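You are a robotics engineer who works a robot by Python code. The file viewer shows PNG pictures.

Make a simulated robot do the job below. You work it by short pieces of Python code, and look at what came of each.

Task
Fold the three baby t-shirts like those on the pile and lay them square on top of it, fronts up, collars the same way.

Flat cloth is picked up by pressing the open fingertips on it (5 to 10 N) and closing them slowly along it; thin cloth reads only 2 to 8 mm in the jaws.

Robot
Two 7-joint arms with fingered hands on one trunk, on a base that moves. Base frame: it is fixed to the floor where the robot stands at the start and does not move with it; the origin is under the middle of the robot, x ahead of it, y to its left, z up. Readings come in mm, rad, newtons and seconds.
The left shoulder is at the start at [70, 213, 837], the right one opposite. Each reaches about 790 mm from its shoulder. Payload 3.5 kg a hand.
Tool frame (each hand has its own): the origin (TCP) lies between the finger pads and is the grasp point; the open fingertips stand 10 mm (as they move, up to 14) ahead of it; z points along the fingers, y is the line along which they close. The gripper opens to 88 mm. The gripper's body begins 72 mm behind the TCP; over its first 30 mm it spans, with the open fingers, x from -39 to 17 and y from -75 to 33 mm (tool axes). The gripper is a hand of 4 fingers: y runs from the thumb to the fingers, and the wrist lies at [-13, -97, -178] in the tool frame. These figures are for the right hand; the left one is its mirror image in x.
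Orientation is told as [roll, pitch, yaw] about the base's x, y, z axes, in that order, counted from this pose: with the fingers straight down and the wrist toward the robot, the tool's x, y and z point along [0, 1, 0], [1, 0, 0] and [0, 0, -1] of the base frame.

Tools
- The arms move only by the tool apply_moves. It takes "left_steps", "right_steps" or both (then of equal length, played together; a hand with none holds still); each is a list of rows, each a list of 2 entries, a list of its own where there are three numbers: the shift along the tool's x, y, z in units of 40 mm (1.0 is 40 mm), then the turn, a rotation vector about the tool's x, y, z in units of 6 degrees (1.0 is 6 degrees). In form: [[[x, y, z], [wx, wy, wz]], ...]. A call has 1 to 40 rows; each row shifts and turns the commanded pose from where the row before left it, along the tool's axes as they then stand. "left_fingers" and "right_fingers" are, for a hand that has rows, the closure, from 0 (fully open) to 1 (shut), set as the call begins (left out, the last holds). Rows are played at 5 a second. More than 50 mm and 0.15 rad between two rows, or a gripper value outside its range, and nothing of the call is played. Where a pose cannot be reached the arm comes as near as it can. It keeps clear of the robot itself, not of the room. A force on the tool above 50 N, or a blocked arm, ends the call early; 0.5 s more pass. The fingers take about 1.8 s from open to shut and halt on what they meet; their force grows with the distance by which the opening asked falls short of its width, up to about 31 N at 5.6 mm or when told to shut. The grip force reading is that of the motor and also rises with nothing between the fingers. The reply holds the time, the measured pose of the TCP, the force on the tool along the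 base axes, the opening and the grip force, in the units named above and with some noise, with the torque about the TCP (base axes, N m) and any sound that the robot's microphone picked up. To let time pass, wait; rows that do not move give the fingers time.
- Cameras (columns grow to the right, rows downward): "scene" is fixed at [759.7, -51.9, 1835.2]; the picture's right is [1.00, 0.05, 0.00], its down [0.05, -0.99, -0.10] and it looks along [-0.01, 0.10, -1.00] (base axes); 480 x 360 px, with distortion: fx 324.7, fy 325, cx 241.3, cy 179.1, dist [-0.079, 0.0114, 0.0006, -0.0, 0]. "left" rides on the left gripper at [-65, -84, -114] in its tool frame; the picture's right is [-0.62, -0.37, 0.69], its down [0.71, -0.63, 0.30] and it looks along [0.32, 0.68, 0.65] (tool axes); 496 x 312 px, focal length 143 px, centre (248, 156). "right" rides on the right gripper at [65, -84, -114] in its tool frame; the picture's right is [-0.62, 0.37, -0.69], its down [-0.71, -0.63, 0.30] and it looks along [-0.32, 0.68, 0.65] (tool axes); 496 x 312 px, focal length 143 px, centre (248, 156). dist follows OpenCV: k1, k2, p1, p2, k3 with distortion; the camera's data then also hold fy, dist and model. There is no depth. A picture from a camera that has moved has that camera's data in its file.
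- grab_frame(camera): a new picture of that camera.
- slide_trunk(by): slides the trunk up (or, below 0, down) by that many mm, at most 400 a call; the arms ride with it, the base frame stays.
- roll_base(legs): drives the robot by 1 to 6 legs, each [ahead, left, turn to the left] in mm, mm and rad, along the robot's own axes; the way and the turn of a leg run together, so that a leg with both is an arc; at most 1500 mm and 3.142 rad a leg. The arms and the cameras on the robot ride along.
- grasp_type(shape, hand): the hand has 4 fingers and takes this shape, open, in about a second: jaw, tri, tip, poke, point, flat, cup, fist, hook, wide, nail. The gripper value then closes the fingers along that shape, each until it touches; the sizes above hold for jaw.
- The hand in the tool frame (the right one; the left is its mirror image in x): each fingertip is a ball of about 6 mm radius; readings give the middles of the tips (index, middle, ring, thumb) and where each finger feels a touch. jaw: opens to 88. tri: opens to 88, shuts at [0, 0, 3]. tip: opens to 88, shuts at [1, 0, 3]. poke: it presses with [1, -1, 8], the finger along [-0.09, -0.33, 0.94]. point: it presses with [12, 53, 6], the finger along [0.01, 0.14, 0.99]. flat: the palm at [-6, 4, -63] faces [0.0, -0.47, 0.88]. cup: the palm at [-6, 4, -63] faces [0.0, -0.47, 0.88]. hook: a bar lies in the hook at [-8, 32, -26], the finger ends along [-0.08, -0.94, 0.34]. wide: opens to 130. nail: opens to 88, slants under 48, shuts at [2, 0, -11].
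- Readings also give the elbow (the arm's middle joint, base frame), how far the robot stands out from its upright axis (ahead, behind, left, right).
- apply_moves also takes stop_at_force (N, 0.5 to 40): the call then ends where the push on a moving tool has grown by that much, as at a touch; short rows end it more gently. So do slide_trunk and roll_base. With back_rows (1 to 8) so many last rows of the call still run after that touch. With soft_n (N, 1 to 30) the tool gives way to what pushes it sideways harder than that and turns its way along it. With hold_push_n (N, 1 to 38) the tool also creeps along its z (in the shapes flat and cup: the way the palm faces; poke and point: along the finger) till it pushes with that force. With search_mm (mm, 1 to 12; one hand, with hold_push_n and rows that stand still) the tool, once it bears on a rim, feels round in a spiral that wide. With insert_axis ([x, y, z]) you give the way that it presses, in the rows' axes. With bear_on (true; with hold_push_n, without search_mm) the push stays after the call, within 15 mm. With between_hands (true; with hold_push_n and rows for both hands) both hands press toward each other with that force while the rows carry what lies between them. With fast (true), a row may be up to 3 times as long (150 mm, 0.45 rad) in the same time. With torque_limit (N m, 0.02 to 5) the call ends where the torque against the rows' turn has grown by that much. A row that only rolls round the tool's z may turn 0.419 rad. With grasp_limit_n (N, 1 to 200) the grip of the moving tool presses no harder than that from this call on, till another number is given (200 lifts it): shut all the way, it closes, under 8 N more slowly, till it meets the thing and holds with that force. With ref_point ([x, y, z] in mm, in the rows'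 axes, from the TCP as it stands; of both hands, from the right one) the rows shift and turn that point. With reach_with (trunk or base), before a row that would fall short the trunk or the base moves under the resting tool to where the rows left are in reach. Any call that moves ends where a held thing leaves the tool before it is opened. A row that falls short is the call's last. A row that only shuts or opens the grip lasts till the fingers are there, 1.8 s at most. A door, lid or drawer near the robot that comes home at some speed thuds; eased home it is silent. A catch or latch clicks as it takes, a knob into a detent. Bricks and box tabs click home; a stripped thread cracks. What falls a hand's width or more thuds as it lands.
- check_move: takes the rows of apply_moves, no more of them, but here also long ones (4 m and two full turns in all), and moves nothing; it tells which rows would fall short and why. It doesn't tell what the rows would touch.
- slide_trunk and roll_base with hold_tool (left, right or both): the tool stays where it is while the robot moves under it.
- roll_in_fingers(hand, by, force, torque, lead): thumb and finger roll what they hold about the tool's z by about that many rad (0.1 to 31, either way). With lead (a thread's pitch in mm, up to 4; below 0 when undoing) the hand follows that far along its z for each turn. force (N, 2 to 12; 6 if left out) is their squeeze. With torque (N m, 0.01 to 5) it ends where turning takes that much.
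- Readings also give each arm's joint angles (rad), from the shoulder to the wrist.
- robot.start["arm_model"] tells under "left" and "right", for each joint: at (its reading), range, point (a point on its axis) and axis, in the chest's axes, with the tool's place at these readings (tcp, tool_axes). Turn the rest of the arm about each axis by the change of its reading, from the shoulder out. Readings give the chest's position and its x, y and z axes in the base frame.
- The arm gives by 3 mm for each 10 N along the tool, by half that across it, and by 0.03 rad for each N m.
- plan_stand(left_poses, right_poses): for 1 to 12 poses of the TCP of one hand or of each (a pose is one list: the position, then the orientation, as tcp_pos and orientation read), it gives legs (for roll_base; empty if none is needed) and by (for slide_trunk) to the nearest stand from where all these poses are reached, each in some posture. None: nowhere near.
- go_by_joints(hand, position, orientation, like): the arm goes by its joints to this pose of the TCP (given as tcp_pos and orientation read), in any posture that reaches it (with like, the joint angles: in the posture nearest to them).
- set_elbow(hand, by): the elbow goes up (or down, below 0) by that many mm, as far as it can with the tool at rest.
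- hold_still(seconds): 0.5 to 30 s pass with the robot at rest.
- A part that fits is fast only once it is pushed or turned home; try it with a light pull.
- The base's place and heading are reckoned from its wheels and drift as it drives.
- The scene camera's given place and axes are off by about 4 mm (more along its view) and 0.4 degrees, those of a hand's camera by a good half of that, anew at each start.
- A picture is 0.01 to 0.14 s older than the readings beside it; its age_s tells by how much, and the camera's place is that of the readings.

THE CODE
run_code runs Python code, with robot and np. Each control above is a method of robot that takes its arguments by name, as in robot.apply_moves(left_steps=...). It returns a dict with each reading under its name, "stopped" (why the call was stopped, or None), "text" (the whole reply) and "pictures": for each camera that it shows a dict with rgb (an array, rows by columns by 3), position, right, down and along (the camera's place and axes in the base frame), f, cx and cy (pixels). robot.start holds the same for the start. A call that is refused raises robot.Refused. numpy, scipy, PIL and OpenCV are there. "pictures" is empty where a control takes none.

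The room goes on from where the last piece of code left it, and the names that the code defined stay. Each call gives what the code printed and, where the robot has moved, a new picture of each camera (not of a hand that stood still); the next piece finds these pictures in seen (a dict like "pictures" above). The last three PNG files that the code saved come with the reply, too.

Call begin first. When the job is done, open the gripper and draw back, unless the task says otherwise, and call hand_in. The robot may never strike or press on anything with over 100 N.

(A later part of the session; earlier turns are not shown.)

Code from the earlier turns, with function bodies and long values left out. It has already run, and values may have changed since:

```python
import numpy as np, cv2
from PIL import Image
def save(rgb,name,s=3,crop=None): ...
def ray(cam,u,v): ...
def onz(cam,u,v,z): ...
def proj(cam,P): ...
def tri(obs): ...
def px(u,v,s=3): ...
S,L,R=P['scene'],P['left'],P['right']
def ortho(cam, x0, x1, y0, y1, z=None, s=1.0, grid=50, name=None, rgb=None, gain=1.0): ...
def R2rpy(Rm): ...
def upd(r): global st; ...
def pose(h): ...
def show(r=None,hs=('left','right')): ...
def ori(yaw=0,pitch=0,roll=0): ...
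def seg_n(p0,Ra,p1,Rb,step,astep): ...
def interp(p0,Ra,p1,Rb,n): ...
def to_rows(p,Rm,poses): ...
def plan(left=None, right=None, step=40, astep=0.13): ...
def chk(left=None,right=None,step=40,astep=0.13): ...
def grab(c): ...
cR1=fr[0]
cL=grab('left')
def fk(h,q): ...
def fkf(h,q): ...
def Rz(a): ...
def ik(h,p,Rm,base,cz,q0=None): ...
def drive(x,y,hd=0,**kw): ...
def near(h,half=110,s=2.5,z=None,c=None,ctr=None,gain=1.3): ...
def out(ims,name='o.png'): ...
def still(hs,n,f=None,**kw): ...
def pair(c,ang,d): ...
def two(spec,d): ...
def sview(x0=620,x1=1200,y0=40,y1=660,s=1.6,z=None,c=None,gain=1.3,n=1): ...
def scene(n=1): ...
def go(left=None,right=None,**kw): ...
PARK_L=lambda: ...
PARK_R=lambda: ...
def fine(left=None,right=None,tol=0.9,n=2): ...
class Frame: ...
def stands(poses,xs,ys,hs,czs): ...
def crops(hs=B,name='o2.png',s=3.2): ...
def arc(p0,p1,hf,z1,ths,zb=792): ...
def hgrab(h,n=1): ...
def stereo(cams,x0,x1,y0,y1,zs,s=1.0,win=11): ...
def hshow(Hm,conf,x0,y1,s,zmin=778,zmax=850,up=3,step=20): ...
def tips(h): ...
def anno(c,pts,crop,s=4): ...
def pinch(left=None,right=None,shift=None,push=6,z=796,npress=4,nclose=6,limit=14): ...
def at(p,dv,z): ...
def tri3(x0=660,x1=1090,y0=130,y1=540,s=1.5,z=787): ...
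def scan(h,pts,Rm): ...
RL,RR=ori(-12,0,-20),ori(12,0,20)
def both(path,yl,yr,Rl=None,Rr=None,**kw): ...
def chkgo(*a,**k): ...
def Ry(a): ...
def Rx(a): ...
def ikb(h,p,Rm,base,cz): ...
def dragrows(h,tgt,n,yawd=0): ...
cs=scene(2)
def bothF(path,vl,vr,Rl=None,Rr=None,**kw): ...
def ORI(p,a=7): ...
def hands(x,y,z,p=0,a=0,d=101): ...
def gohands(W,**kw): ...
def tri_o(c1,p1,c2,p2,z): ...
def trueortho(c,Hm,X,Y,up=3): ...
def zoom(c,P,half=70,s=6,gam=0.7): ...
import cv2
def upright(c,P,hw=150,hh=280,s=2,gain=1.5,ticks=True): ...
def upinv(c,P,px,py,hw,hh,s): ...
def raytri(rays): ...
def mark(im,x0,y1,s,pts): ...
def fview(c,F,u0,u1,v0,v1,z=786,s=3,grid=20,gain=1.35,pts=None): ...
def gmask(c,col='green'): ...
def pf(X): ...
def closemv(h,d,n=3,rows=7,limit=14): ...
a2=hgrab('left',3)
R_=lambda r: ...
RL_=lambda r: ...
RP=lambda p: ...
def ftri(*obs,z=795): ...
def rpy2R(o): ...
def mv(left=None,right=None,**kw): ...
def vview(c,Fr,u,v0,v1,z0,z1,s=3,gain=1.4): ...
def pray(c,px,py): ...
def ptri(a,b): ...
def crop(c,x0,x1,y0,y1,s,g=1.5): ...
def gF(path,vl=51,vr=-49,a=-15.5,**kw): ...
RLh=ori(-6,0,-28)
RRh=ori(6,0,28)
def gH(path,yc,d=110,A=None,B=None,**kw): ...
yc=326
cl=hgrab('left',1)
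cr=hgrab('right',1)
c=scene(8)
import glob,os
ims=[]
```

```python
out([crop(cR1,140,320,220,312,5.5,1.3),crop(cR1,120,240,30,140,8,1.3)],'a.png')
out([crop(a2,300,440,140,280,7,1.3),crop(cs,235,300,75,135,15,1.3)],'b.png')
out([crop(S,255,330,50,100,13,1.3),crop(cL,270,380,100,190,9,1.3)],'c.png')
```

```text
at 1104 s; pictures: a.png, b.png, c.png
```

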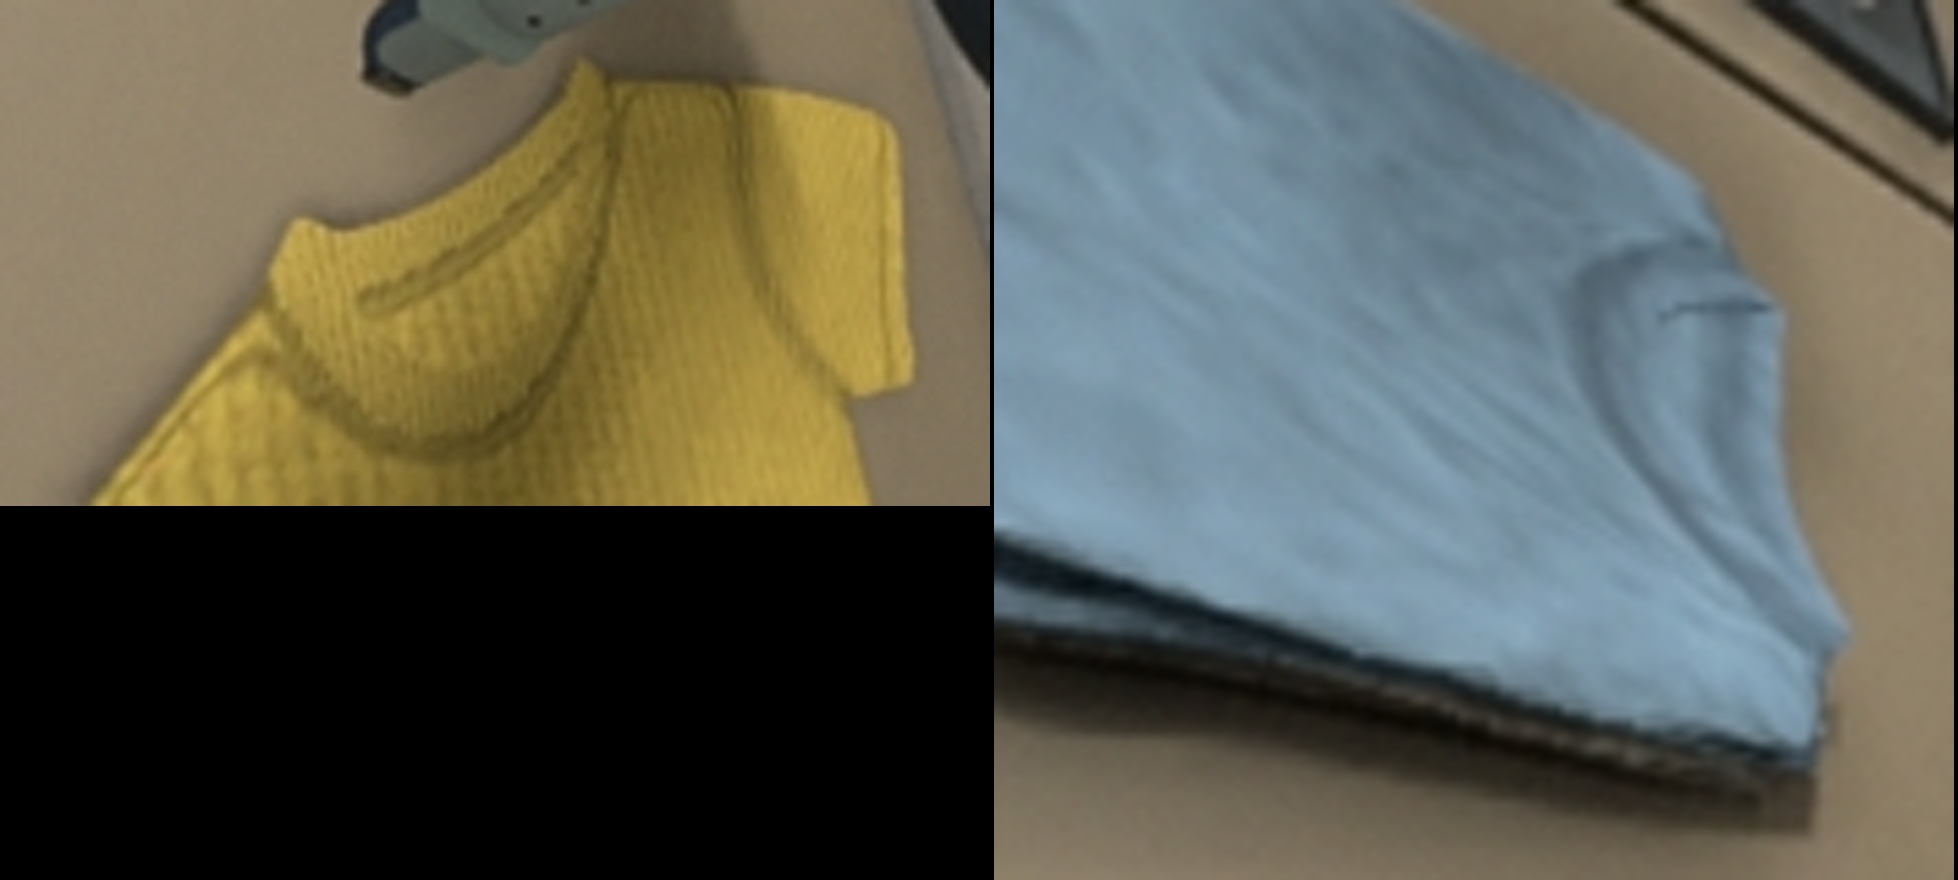

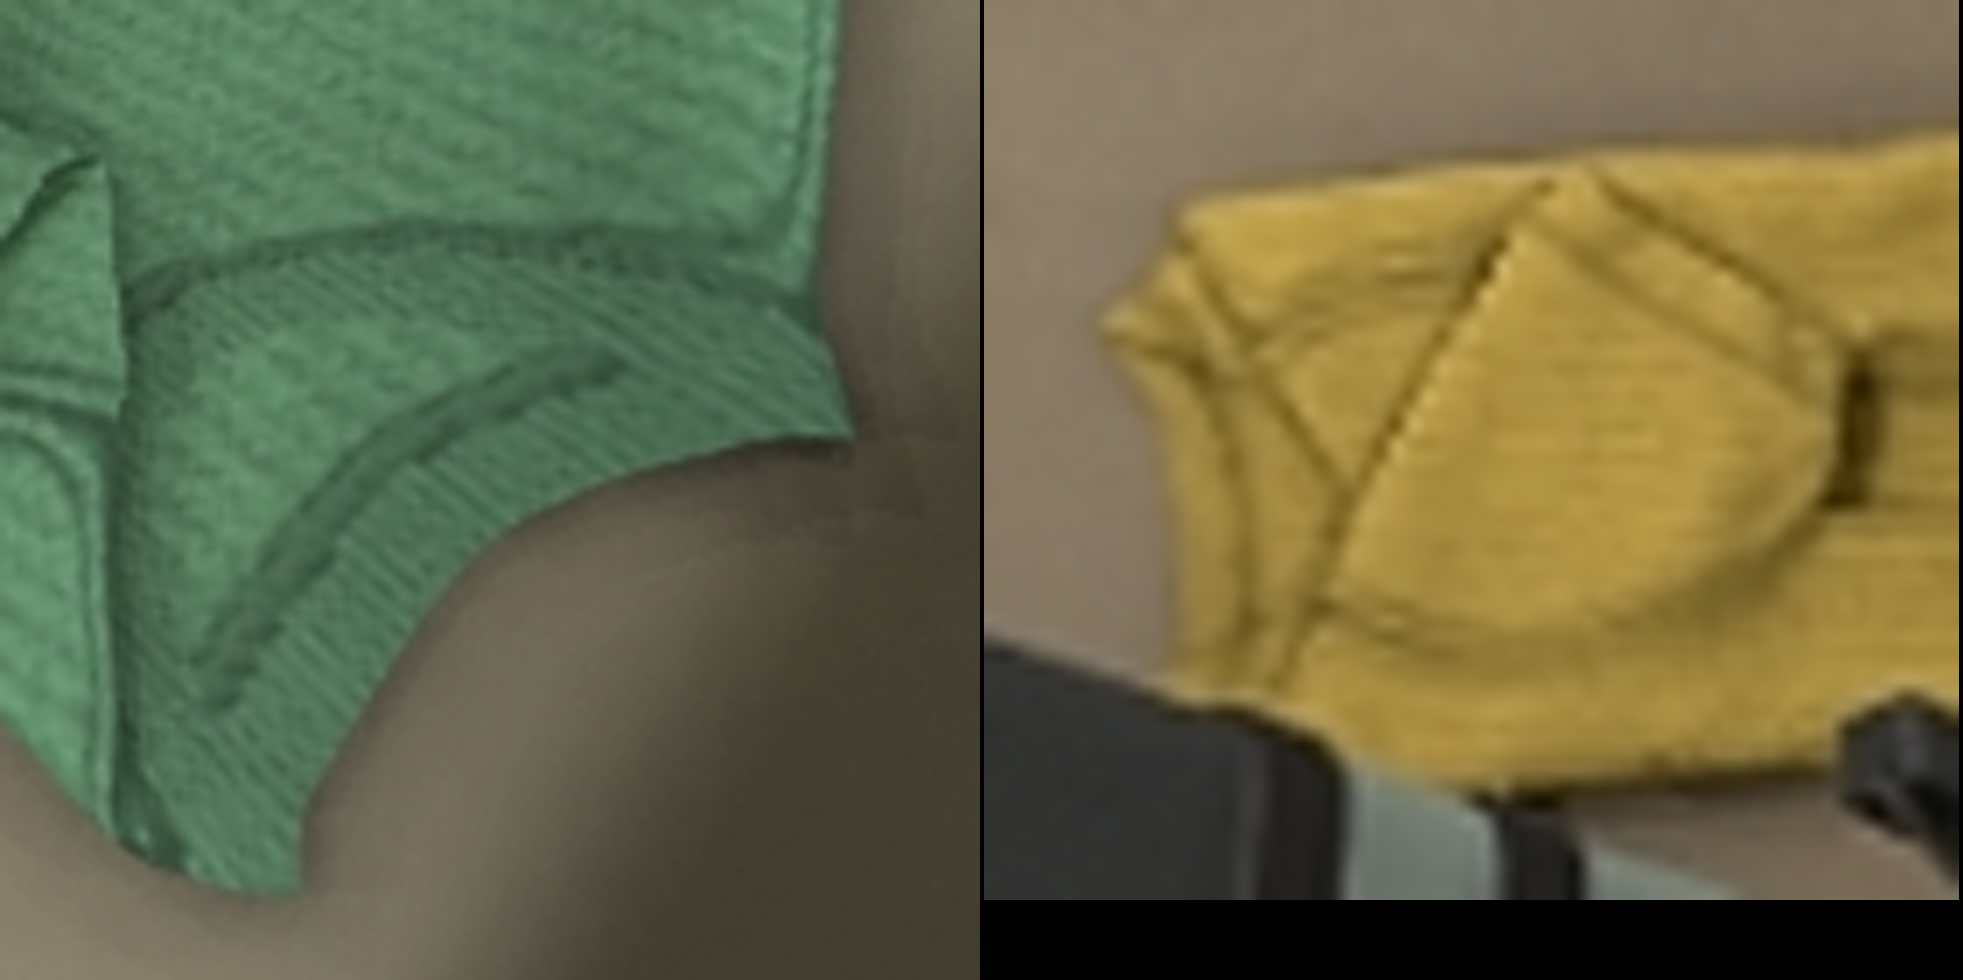

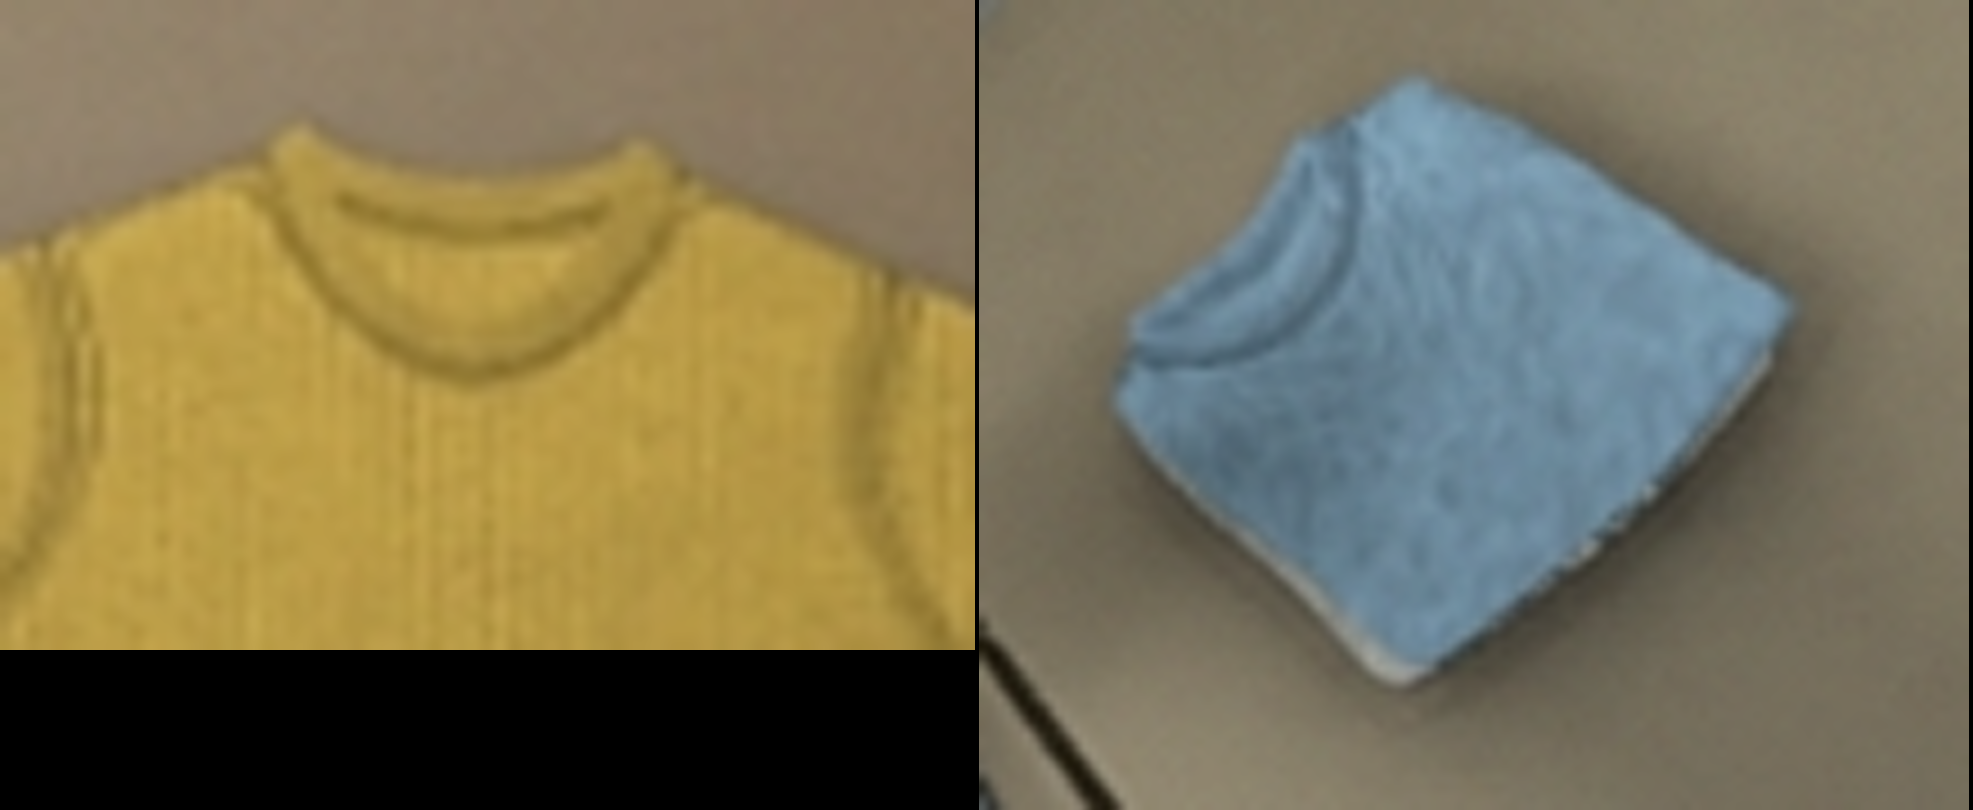

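```python
gH([(975,812),(992,799)],323,step=12,quiet=True)
still(('left','right'),4,f=0.62)
go(left=[(np.array([998,445,815.]),RLh),(np.array([990,450,860.]),RLh)],right=[(np.array([998,201,815.]),RRh),(np.array([990,196,860.]),RRh)],step=15,quiet=True)
go(left=[(np.array([820,470,900.]),RL)],right=[(np.array([820,170,900.]),RR)],step=35,quiet=True)
drive(260,310,0)
go(left=[(np.array([745,400,850.]),ori(-12,-15,-35))],right=[(np.array([745,215,850.]),ori(12,-15,35))],step=25,quiet=True); show()
cl=hgrab('left',3); cr=hgrab('right',3)
out([cv2.resize(cl['rgb'],None,fx=2,fy=2),cv2.resize(cr['rgb'],None,fx=2,fy=2)],'c.png')
F=Frame((660,310),0)
out([fview(cl,F,-10,110,-80,80,z=784,s=7,grid=200),fview(cr,F,-10,110,-80,80,z=784,s=7,grid=200)],'a.png')
```

```text
base [257.4, 308.9, 0.01] None
t 1119.0 stopped None base [257.4, 309.0, 0.01] chestz 1054.0
  left [745.1, 401.1, 848.7] [-34.8 -14.8 -12.3] F [0.3, 0.6, 0.8] w 34.2 g 0.0
  right [746.9, 214.2, 848.4] [ 34.8 -15.1  12.1] F [-0.6, -0.2, -0.2] w 33.9 g 0.1
at 1119 s; pictures: scene, right, left, c.png, a.png
```

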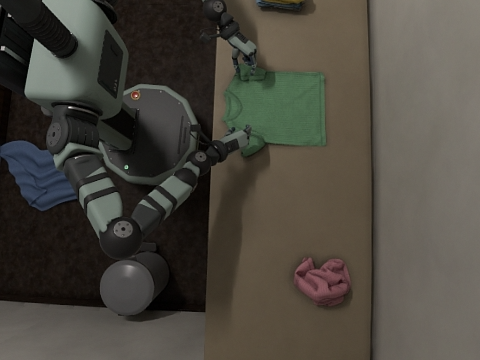

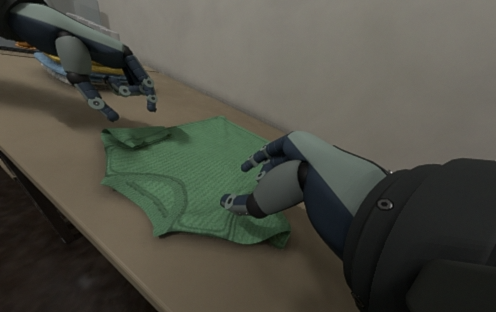

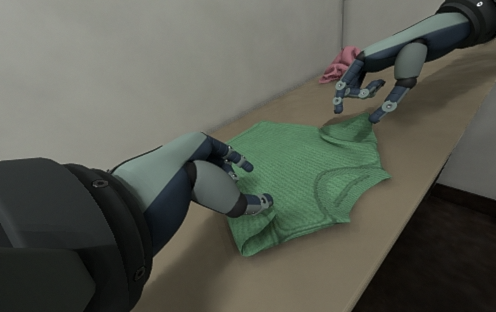

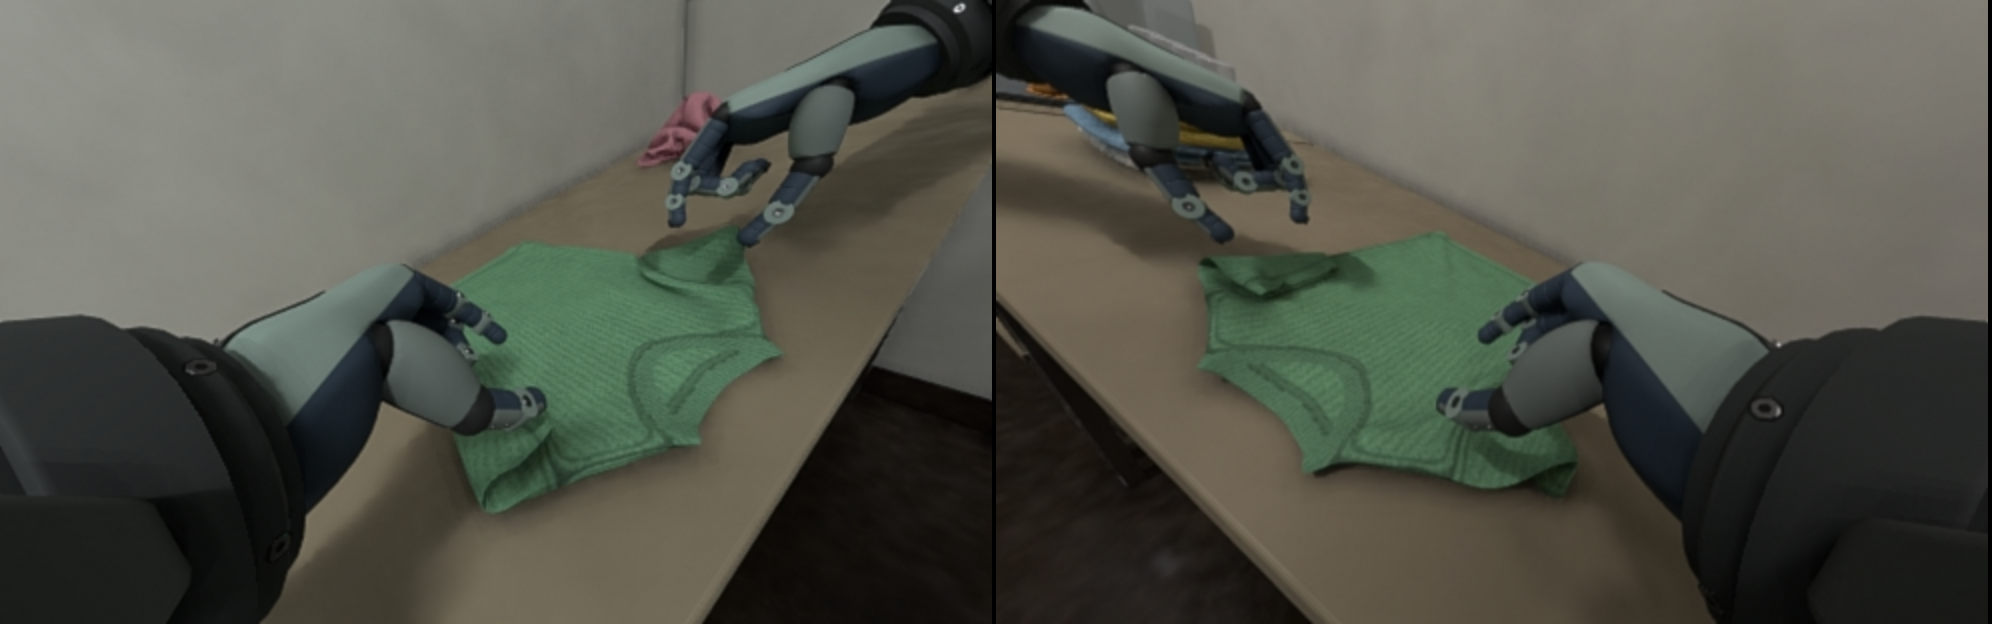

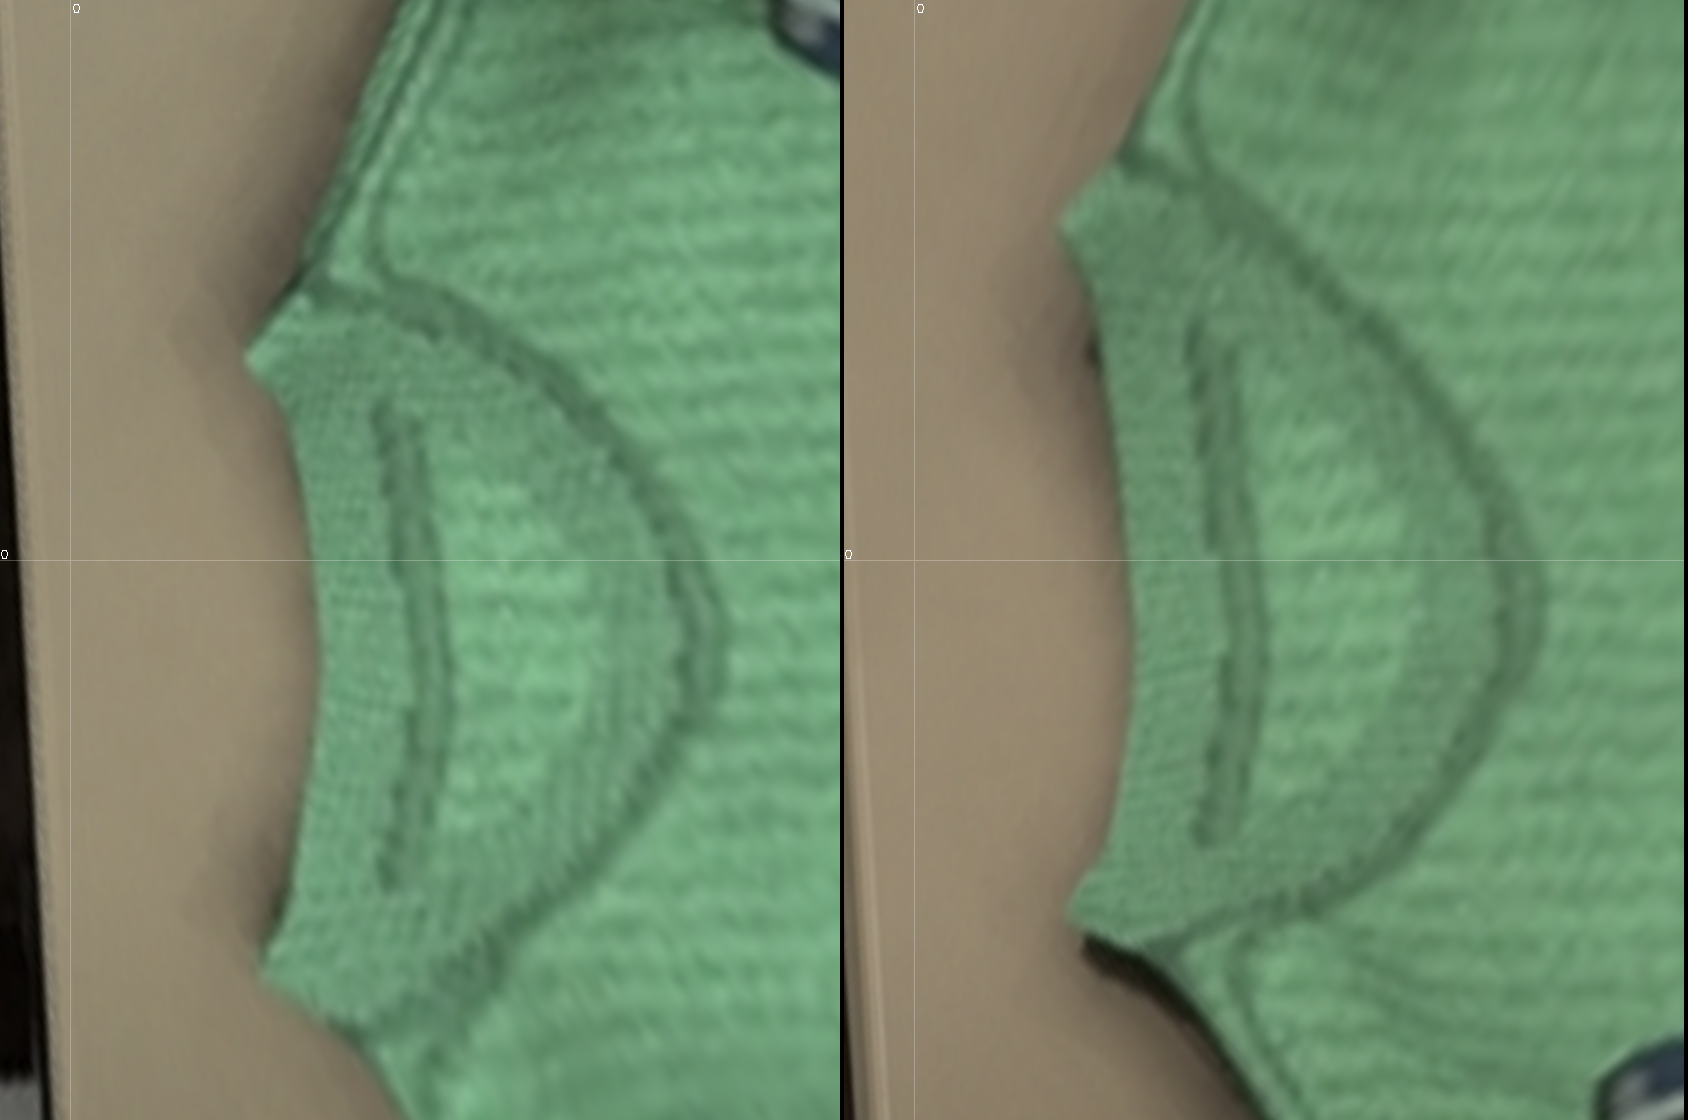

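```python
go(left=[(np.array([760,500,960.]),RL),(np.array([830,800,950.]),ori(0,10,-20))],step=40,quiet=True); show(hs=('left',))
cl=hgrab('left',3)
out([cv2.resize(cl['rgb'],None,fx=2,fy=2)],'c.png')
FP=Frame((760,745),0)
out([fview(cl,FP,-20,210,-110,110,z=845,s=4.5,grid=20)],'a.png')
```

```text
t 1122.5 stopped None base [257.4, 309.0, 0.01] chestz 1053.5
  left [828.6, 797.3, 948.3] [-20.3  10.    0.2] F [-0.2, 0.2, -0.3] w 34.2 g 0.1
at 1122 s; pictures: scene, left, c.png, a.png
```

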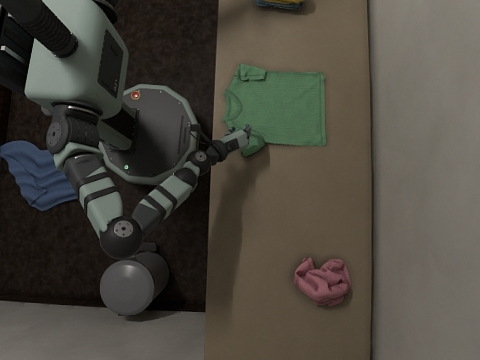

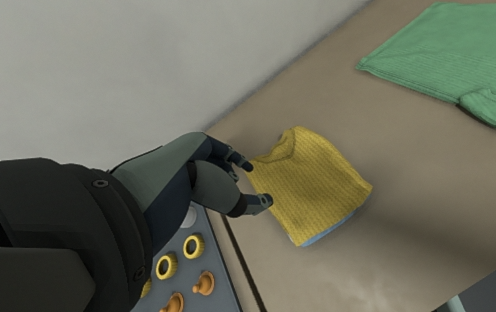

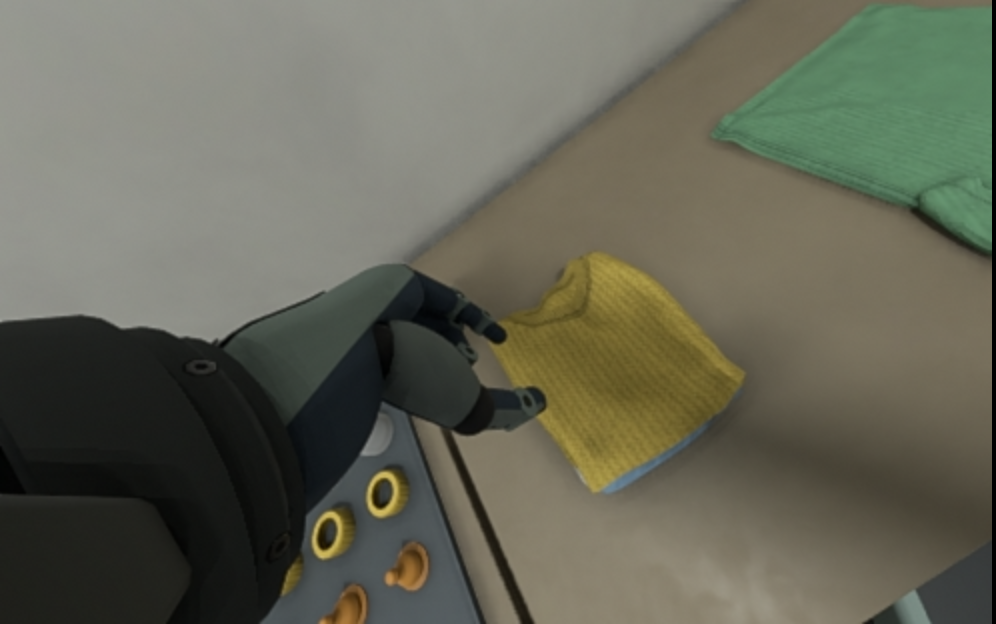

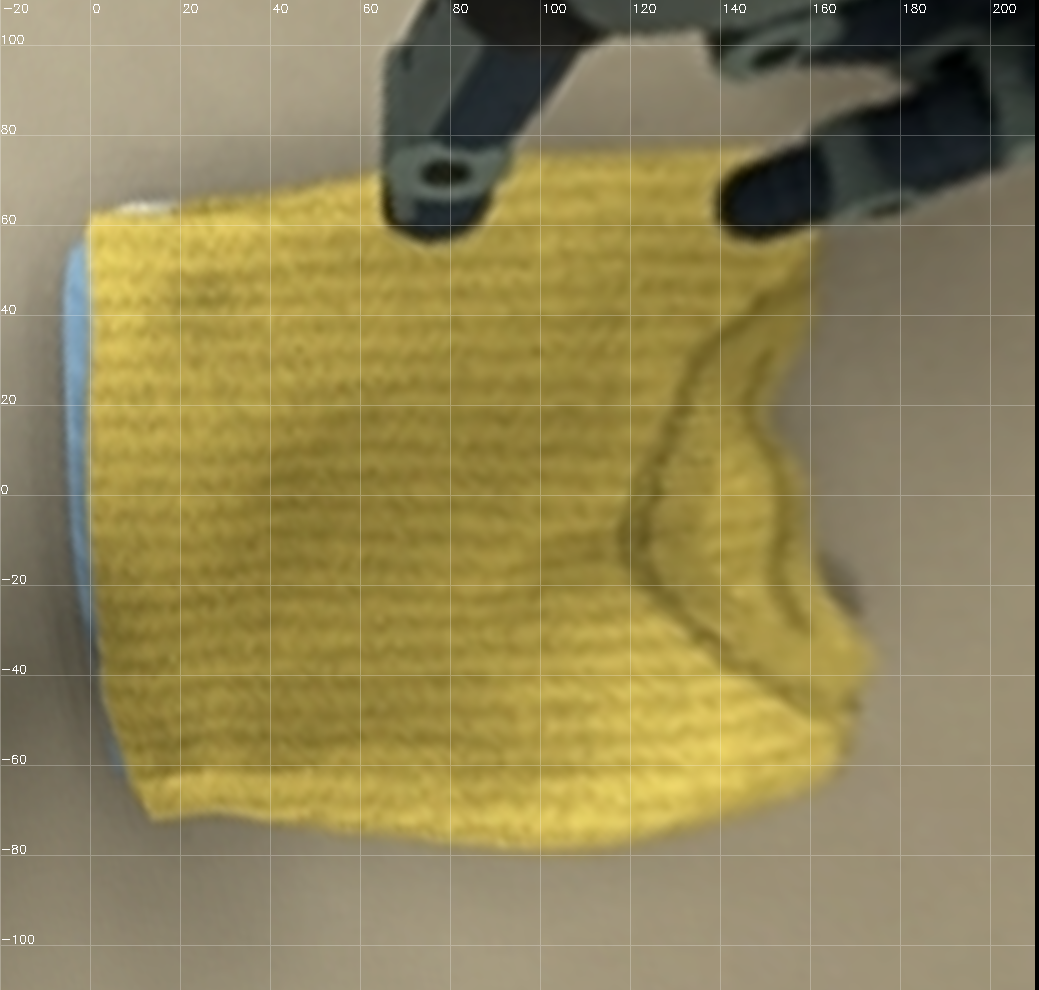

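```python
go(left=[(np.array([760,500,960.]),RL),(np.array([700,400,860.]),ori(-12,-25,-40))],step=40,quiet=True)
Rc=ori(10,0,15)
go(right=[(F(57,-8,830),Rc)],step=25,rf=0.76,quiet=True)
pinch(right=(F(57,-8,0),Rc),push=6,z=793)
go(right=[(F(75,-8,840),Rc),(F(120,-8,880),Rc)],step=15,quiet=True)
cl=hgrab('left',3); cr=hgrab('right',3)
out([cv2.resize(cl['rgb'],None,fx=2,fy=2),cv2.resize(cr['rgb'],None,fx=2,fy=2)],'c.png')
out([upright(cl,F(110,-8,840),hw=90,hh=70,s=7)],'a.png')
```

```text
t 1130.6 stopped None base [257.4, 308.9, 0.01] chestz 1047.3
  right [716.1, 302.5, 791.2] [15.1  0.   9.9] F [0.6, -0.1, 6.6] w 20.6 g 0.0
t 1132.3 stopped None base [257.4, 308.9, 0.01] chestz 1047.2
  right [717.1, 302.2, 792.2] [15.2  0.1  9.9] F [1.0, -1.0, 8.6] w 0.1 g 14.0
[[[1.2, 4.8, 4.1], [-0.8, -6.4, 3.2]]]
at 1135 s; pictures: scene, right, left, c.png, a.png
```

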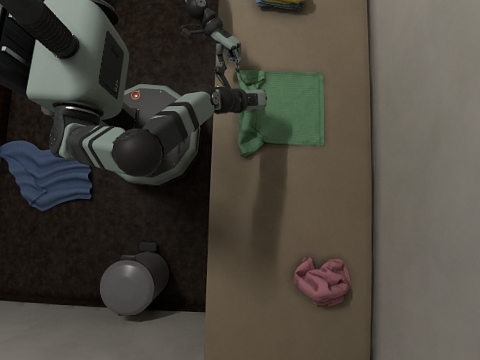

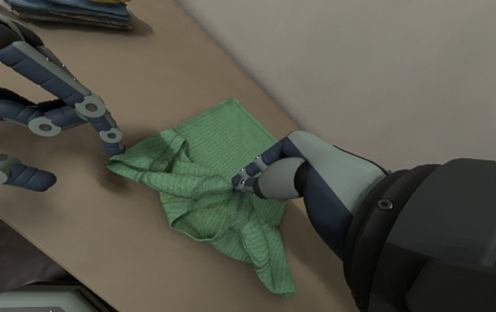

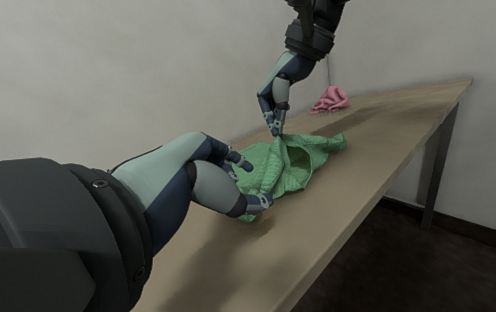

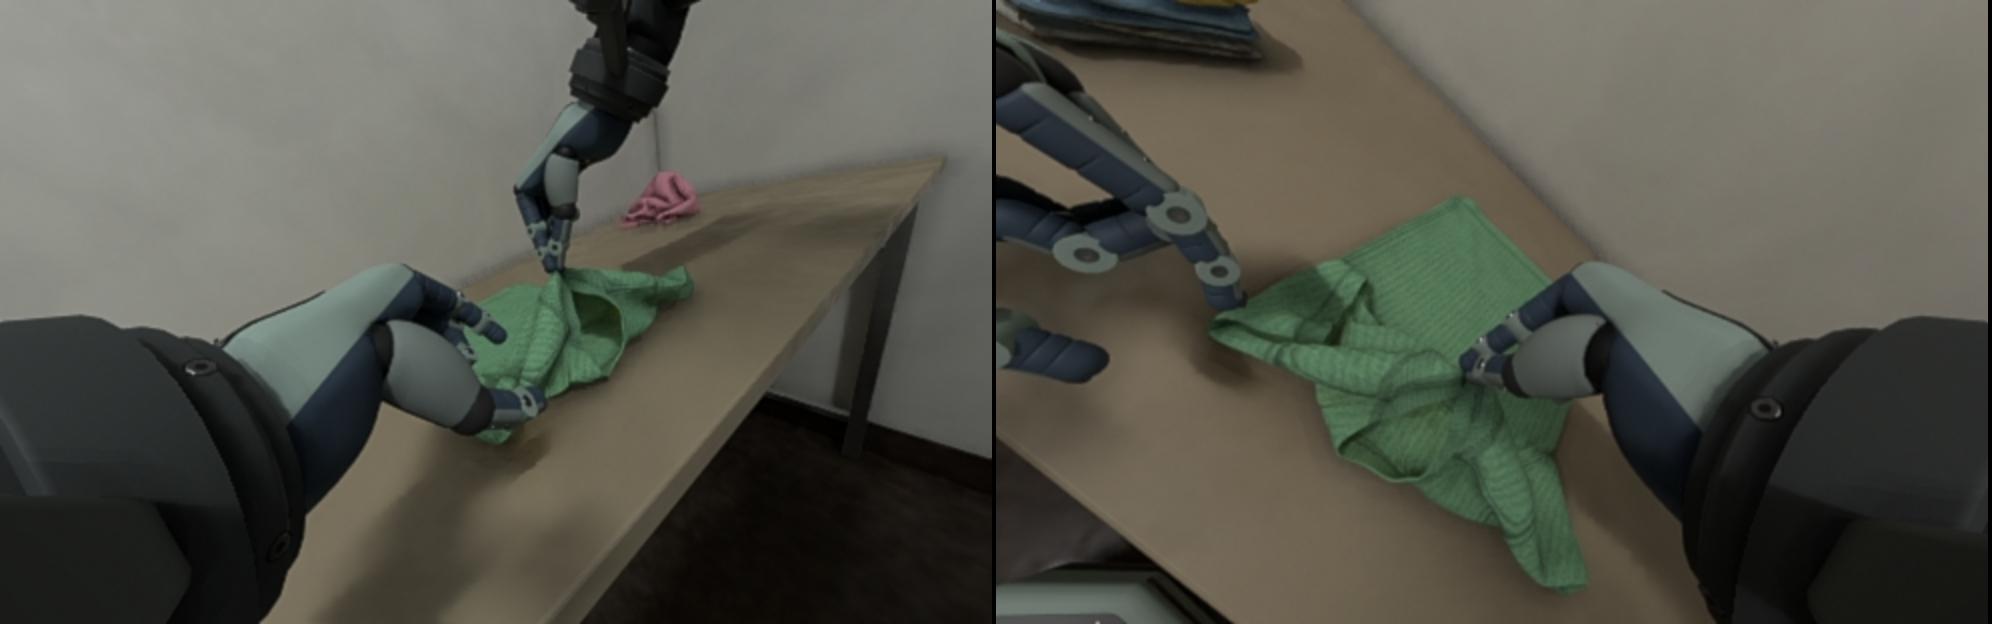

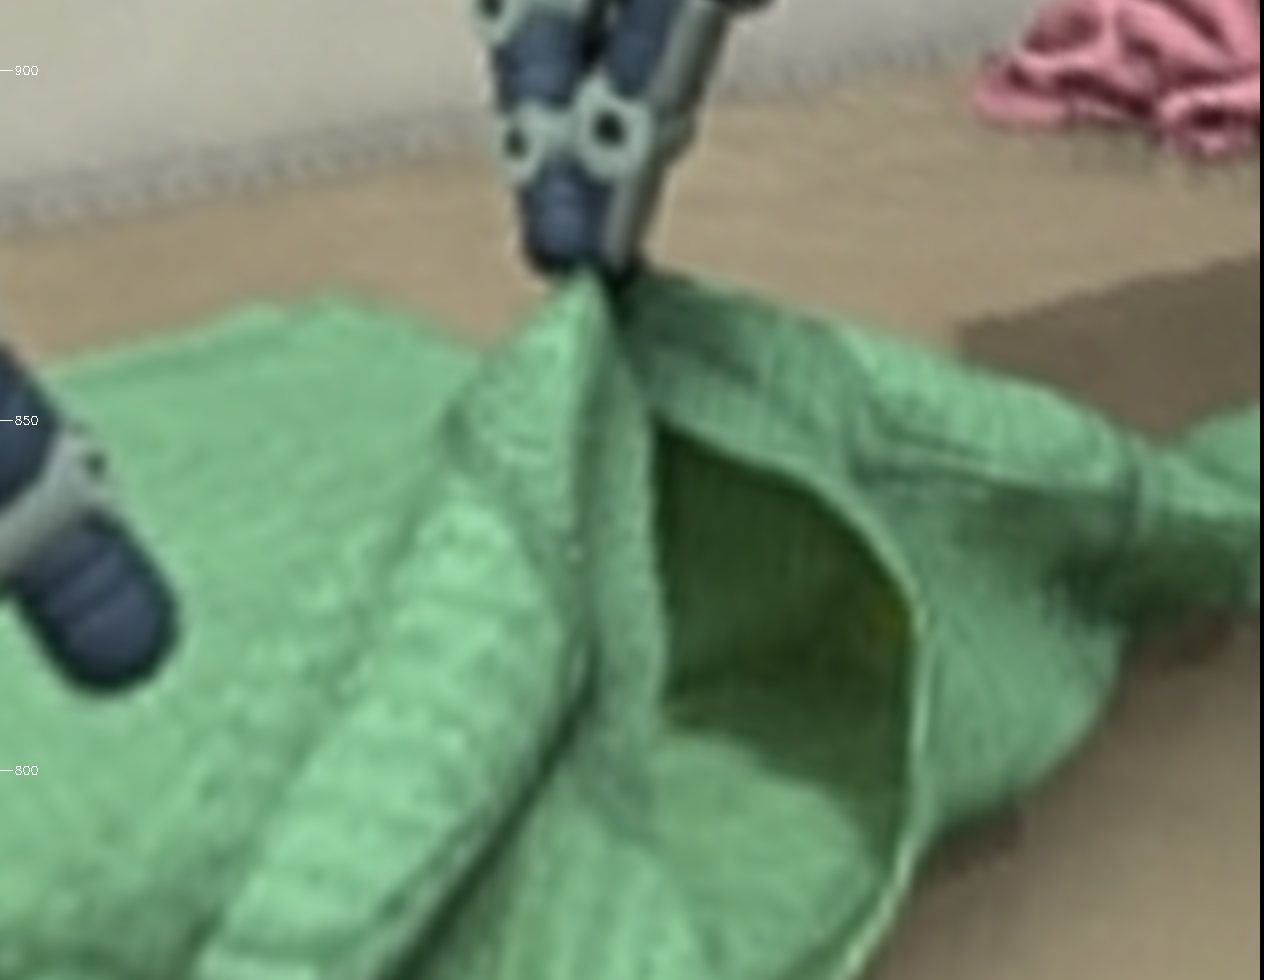

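```python
go(left=[(np.array([700,420,900.]),ori(-12,-25,-40)),(np.array([740,400,920.]),ori(-5,-25,-40))],right=[(F(150,-8,930),Rc),(F(190,-8,1000),Rc)],step=20,quiet=True)
cl=hgrab('left',3); cr=hgrab('right',3)
out([cv2.resize(cl['rgb'],None,fx=2,fy=2),cv2.resize(cr['rgb'],None,fx=2,fy=2)],'c.png')
out([upright(cl,F(170,-8,900),hw=130,hh=110,s=5)],'a.png')
```

```text
at 1138 s; pictures: scene, right, left, c.png, a.png
```

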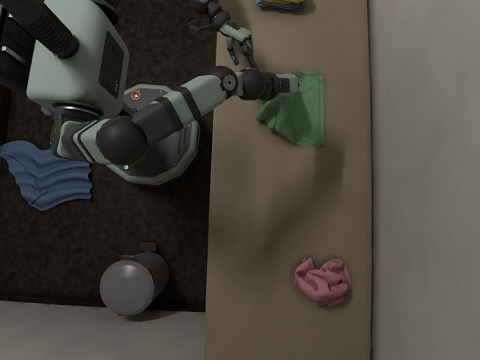

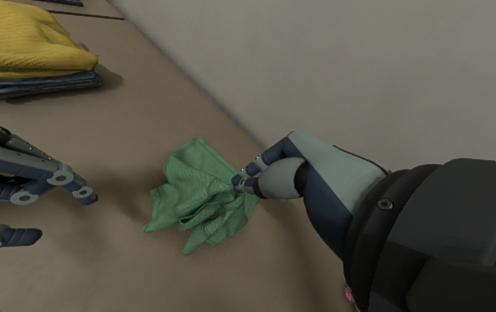

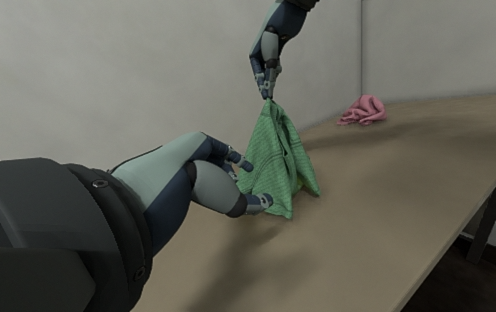

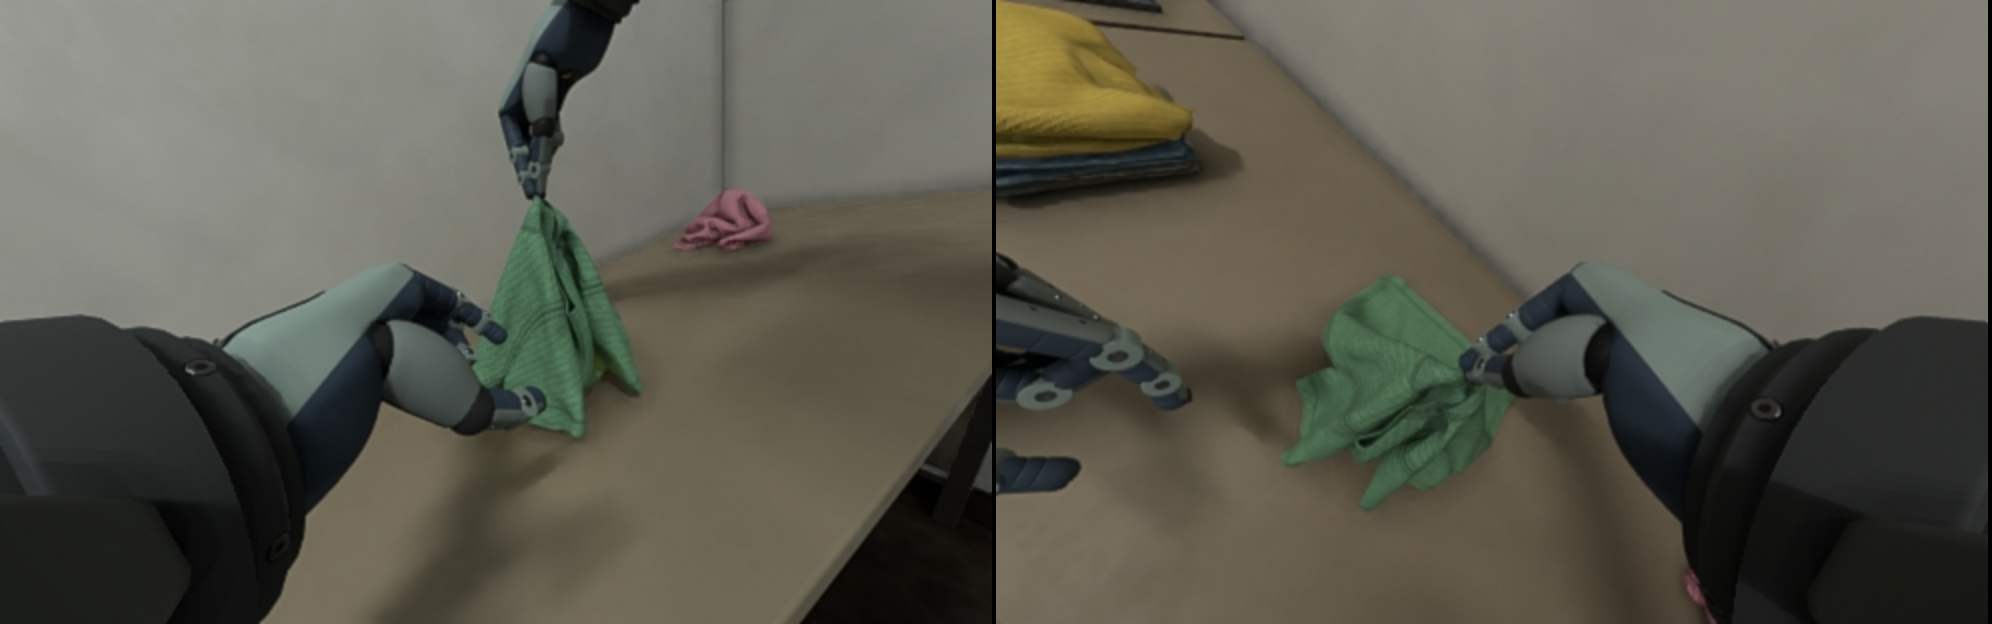

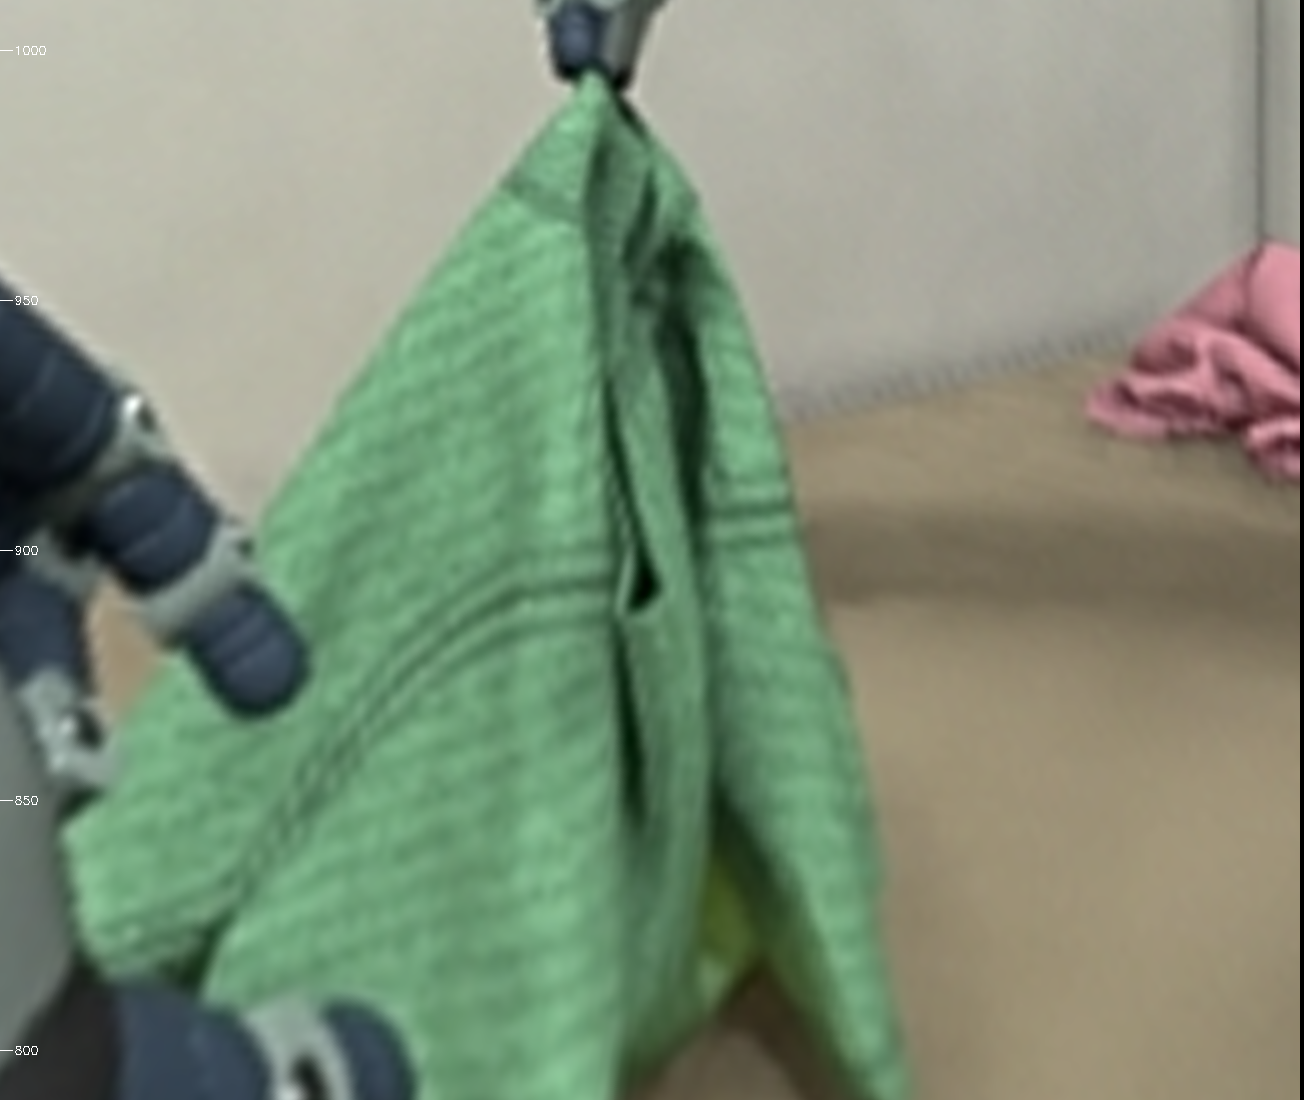

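```python
go(left=[(np.array([750,345,900.]),ori(0,-30,-35))],step=20,quiet=True)
cl=hgrab('left',3)
out([crop(cr,135,265,150,265,8),upright(cl,F(170,-8,900),hw=90,hh=100,s=5)],'a.png')
```

```text
at 1139 s; pictures: scene, left, a.png
```

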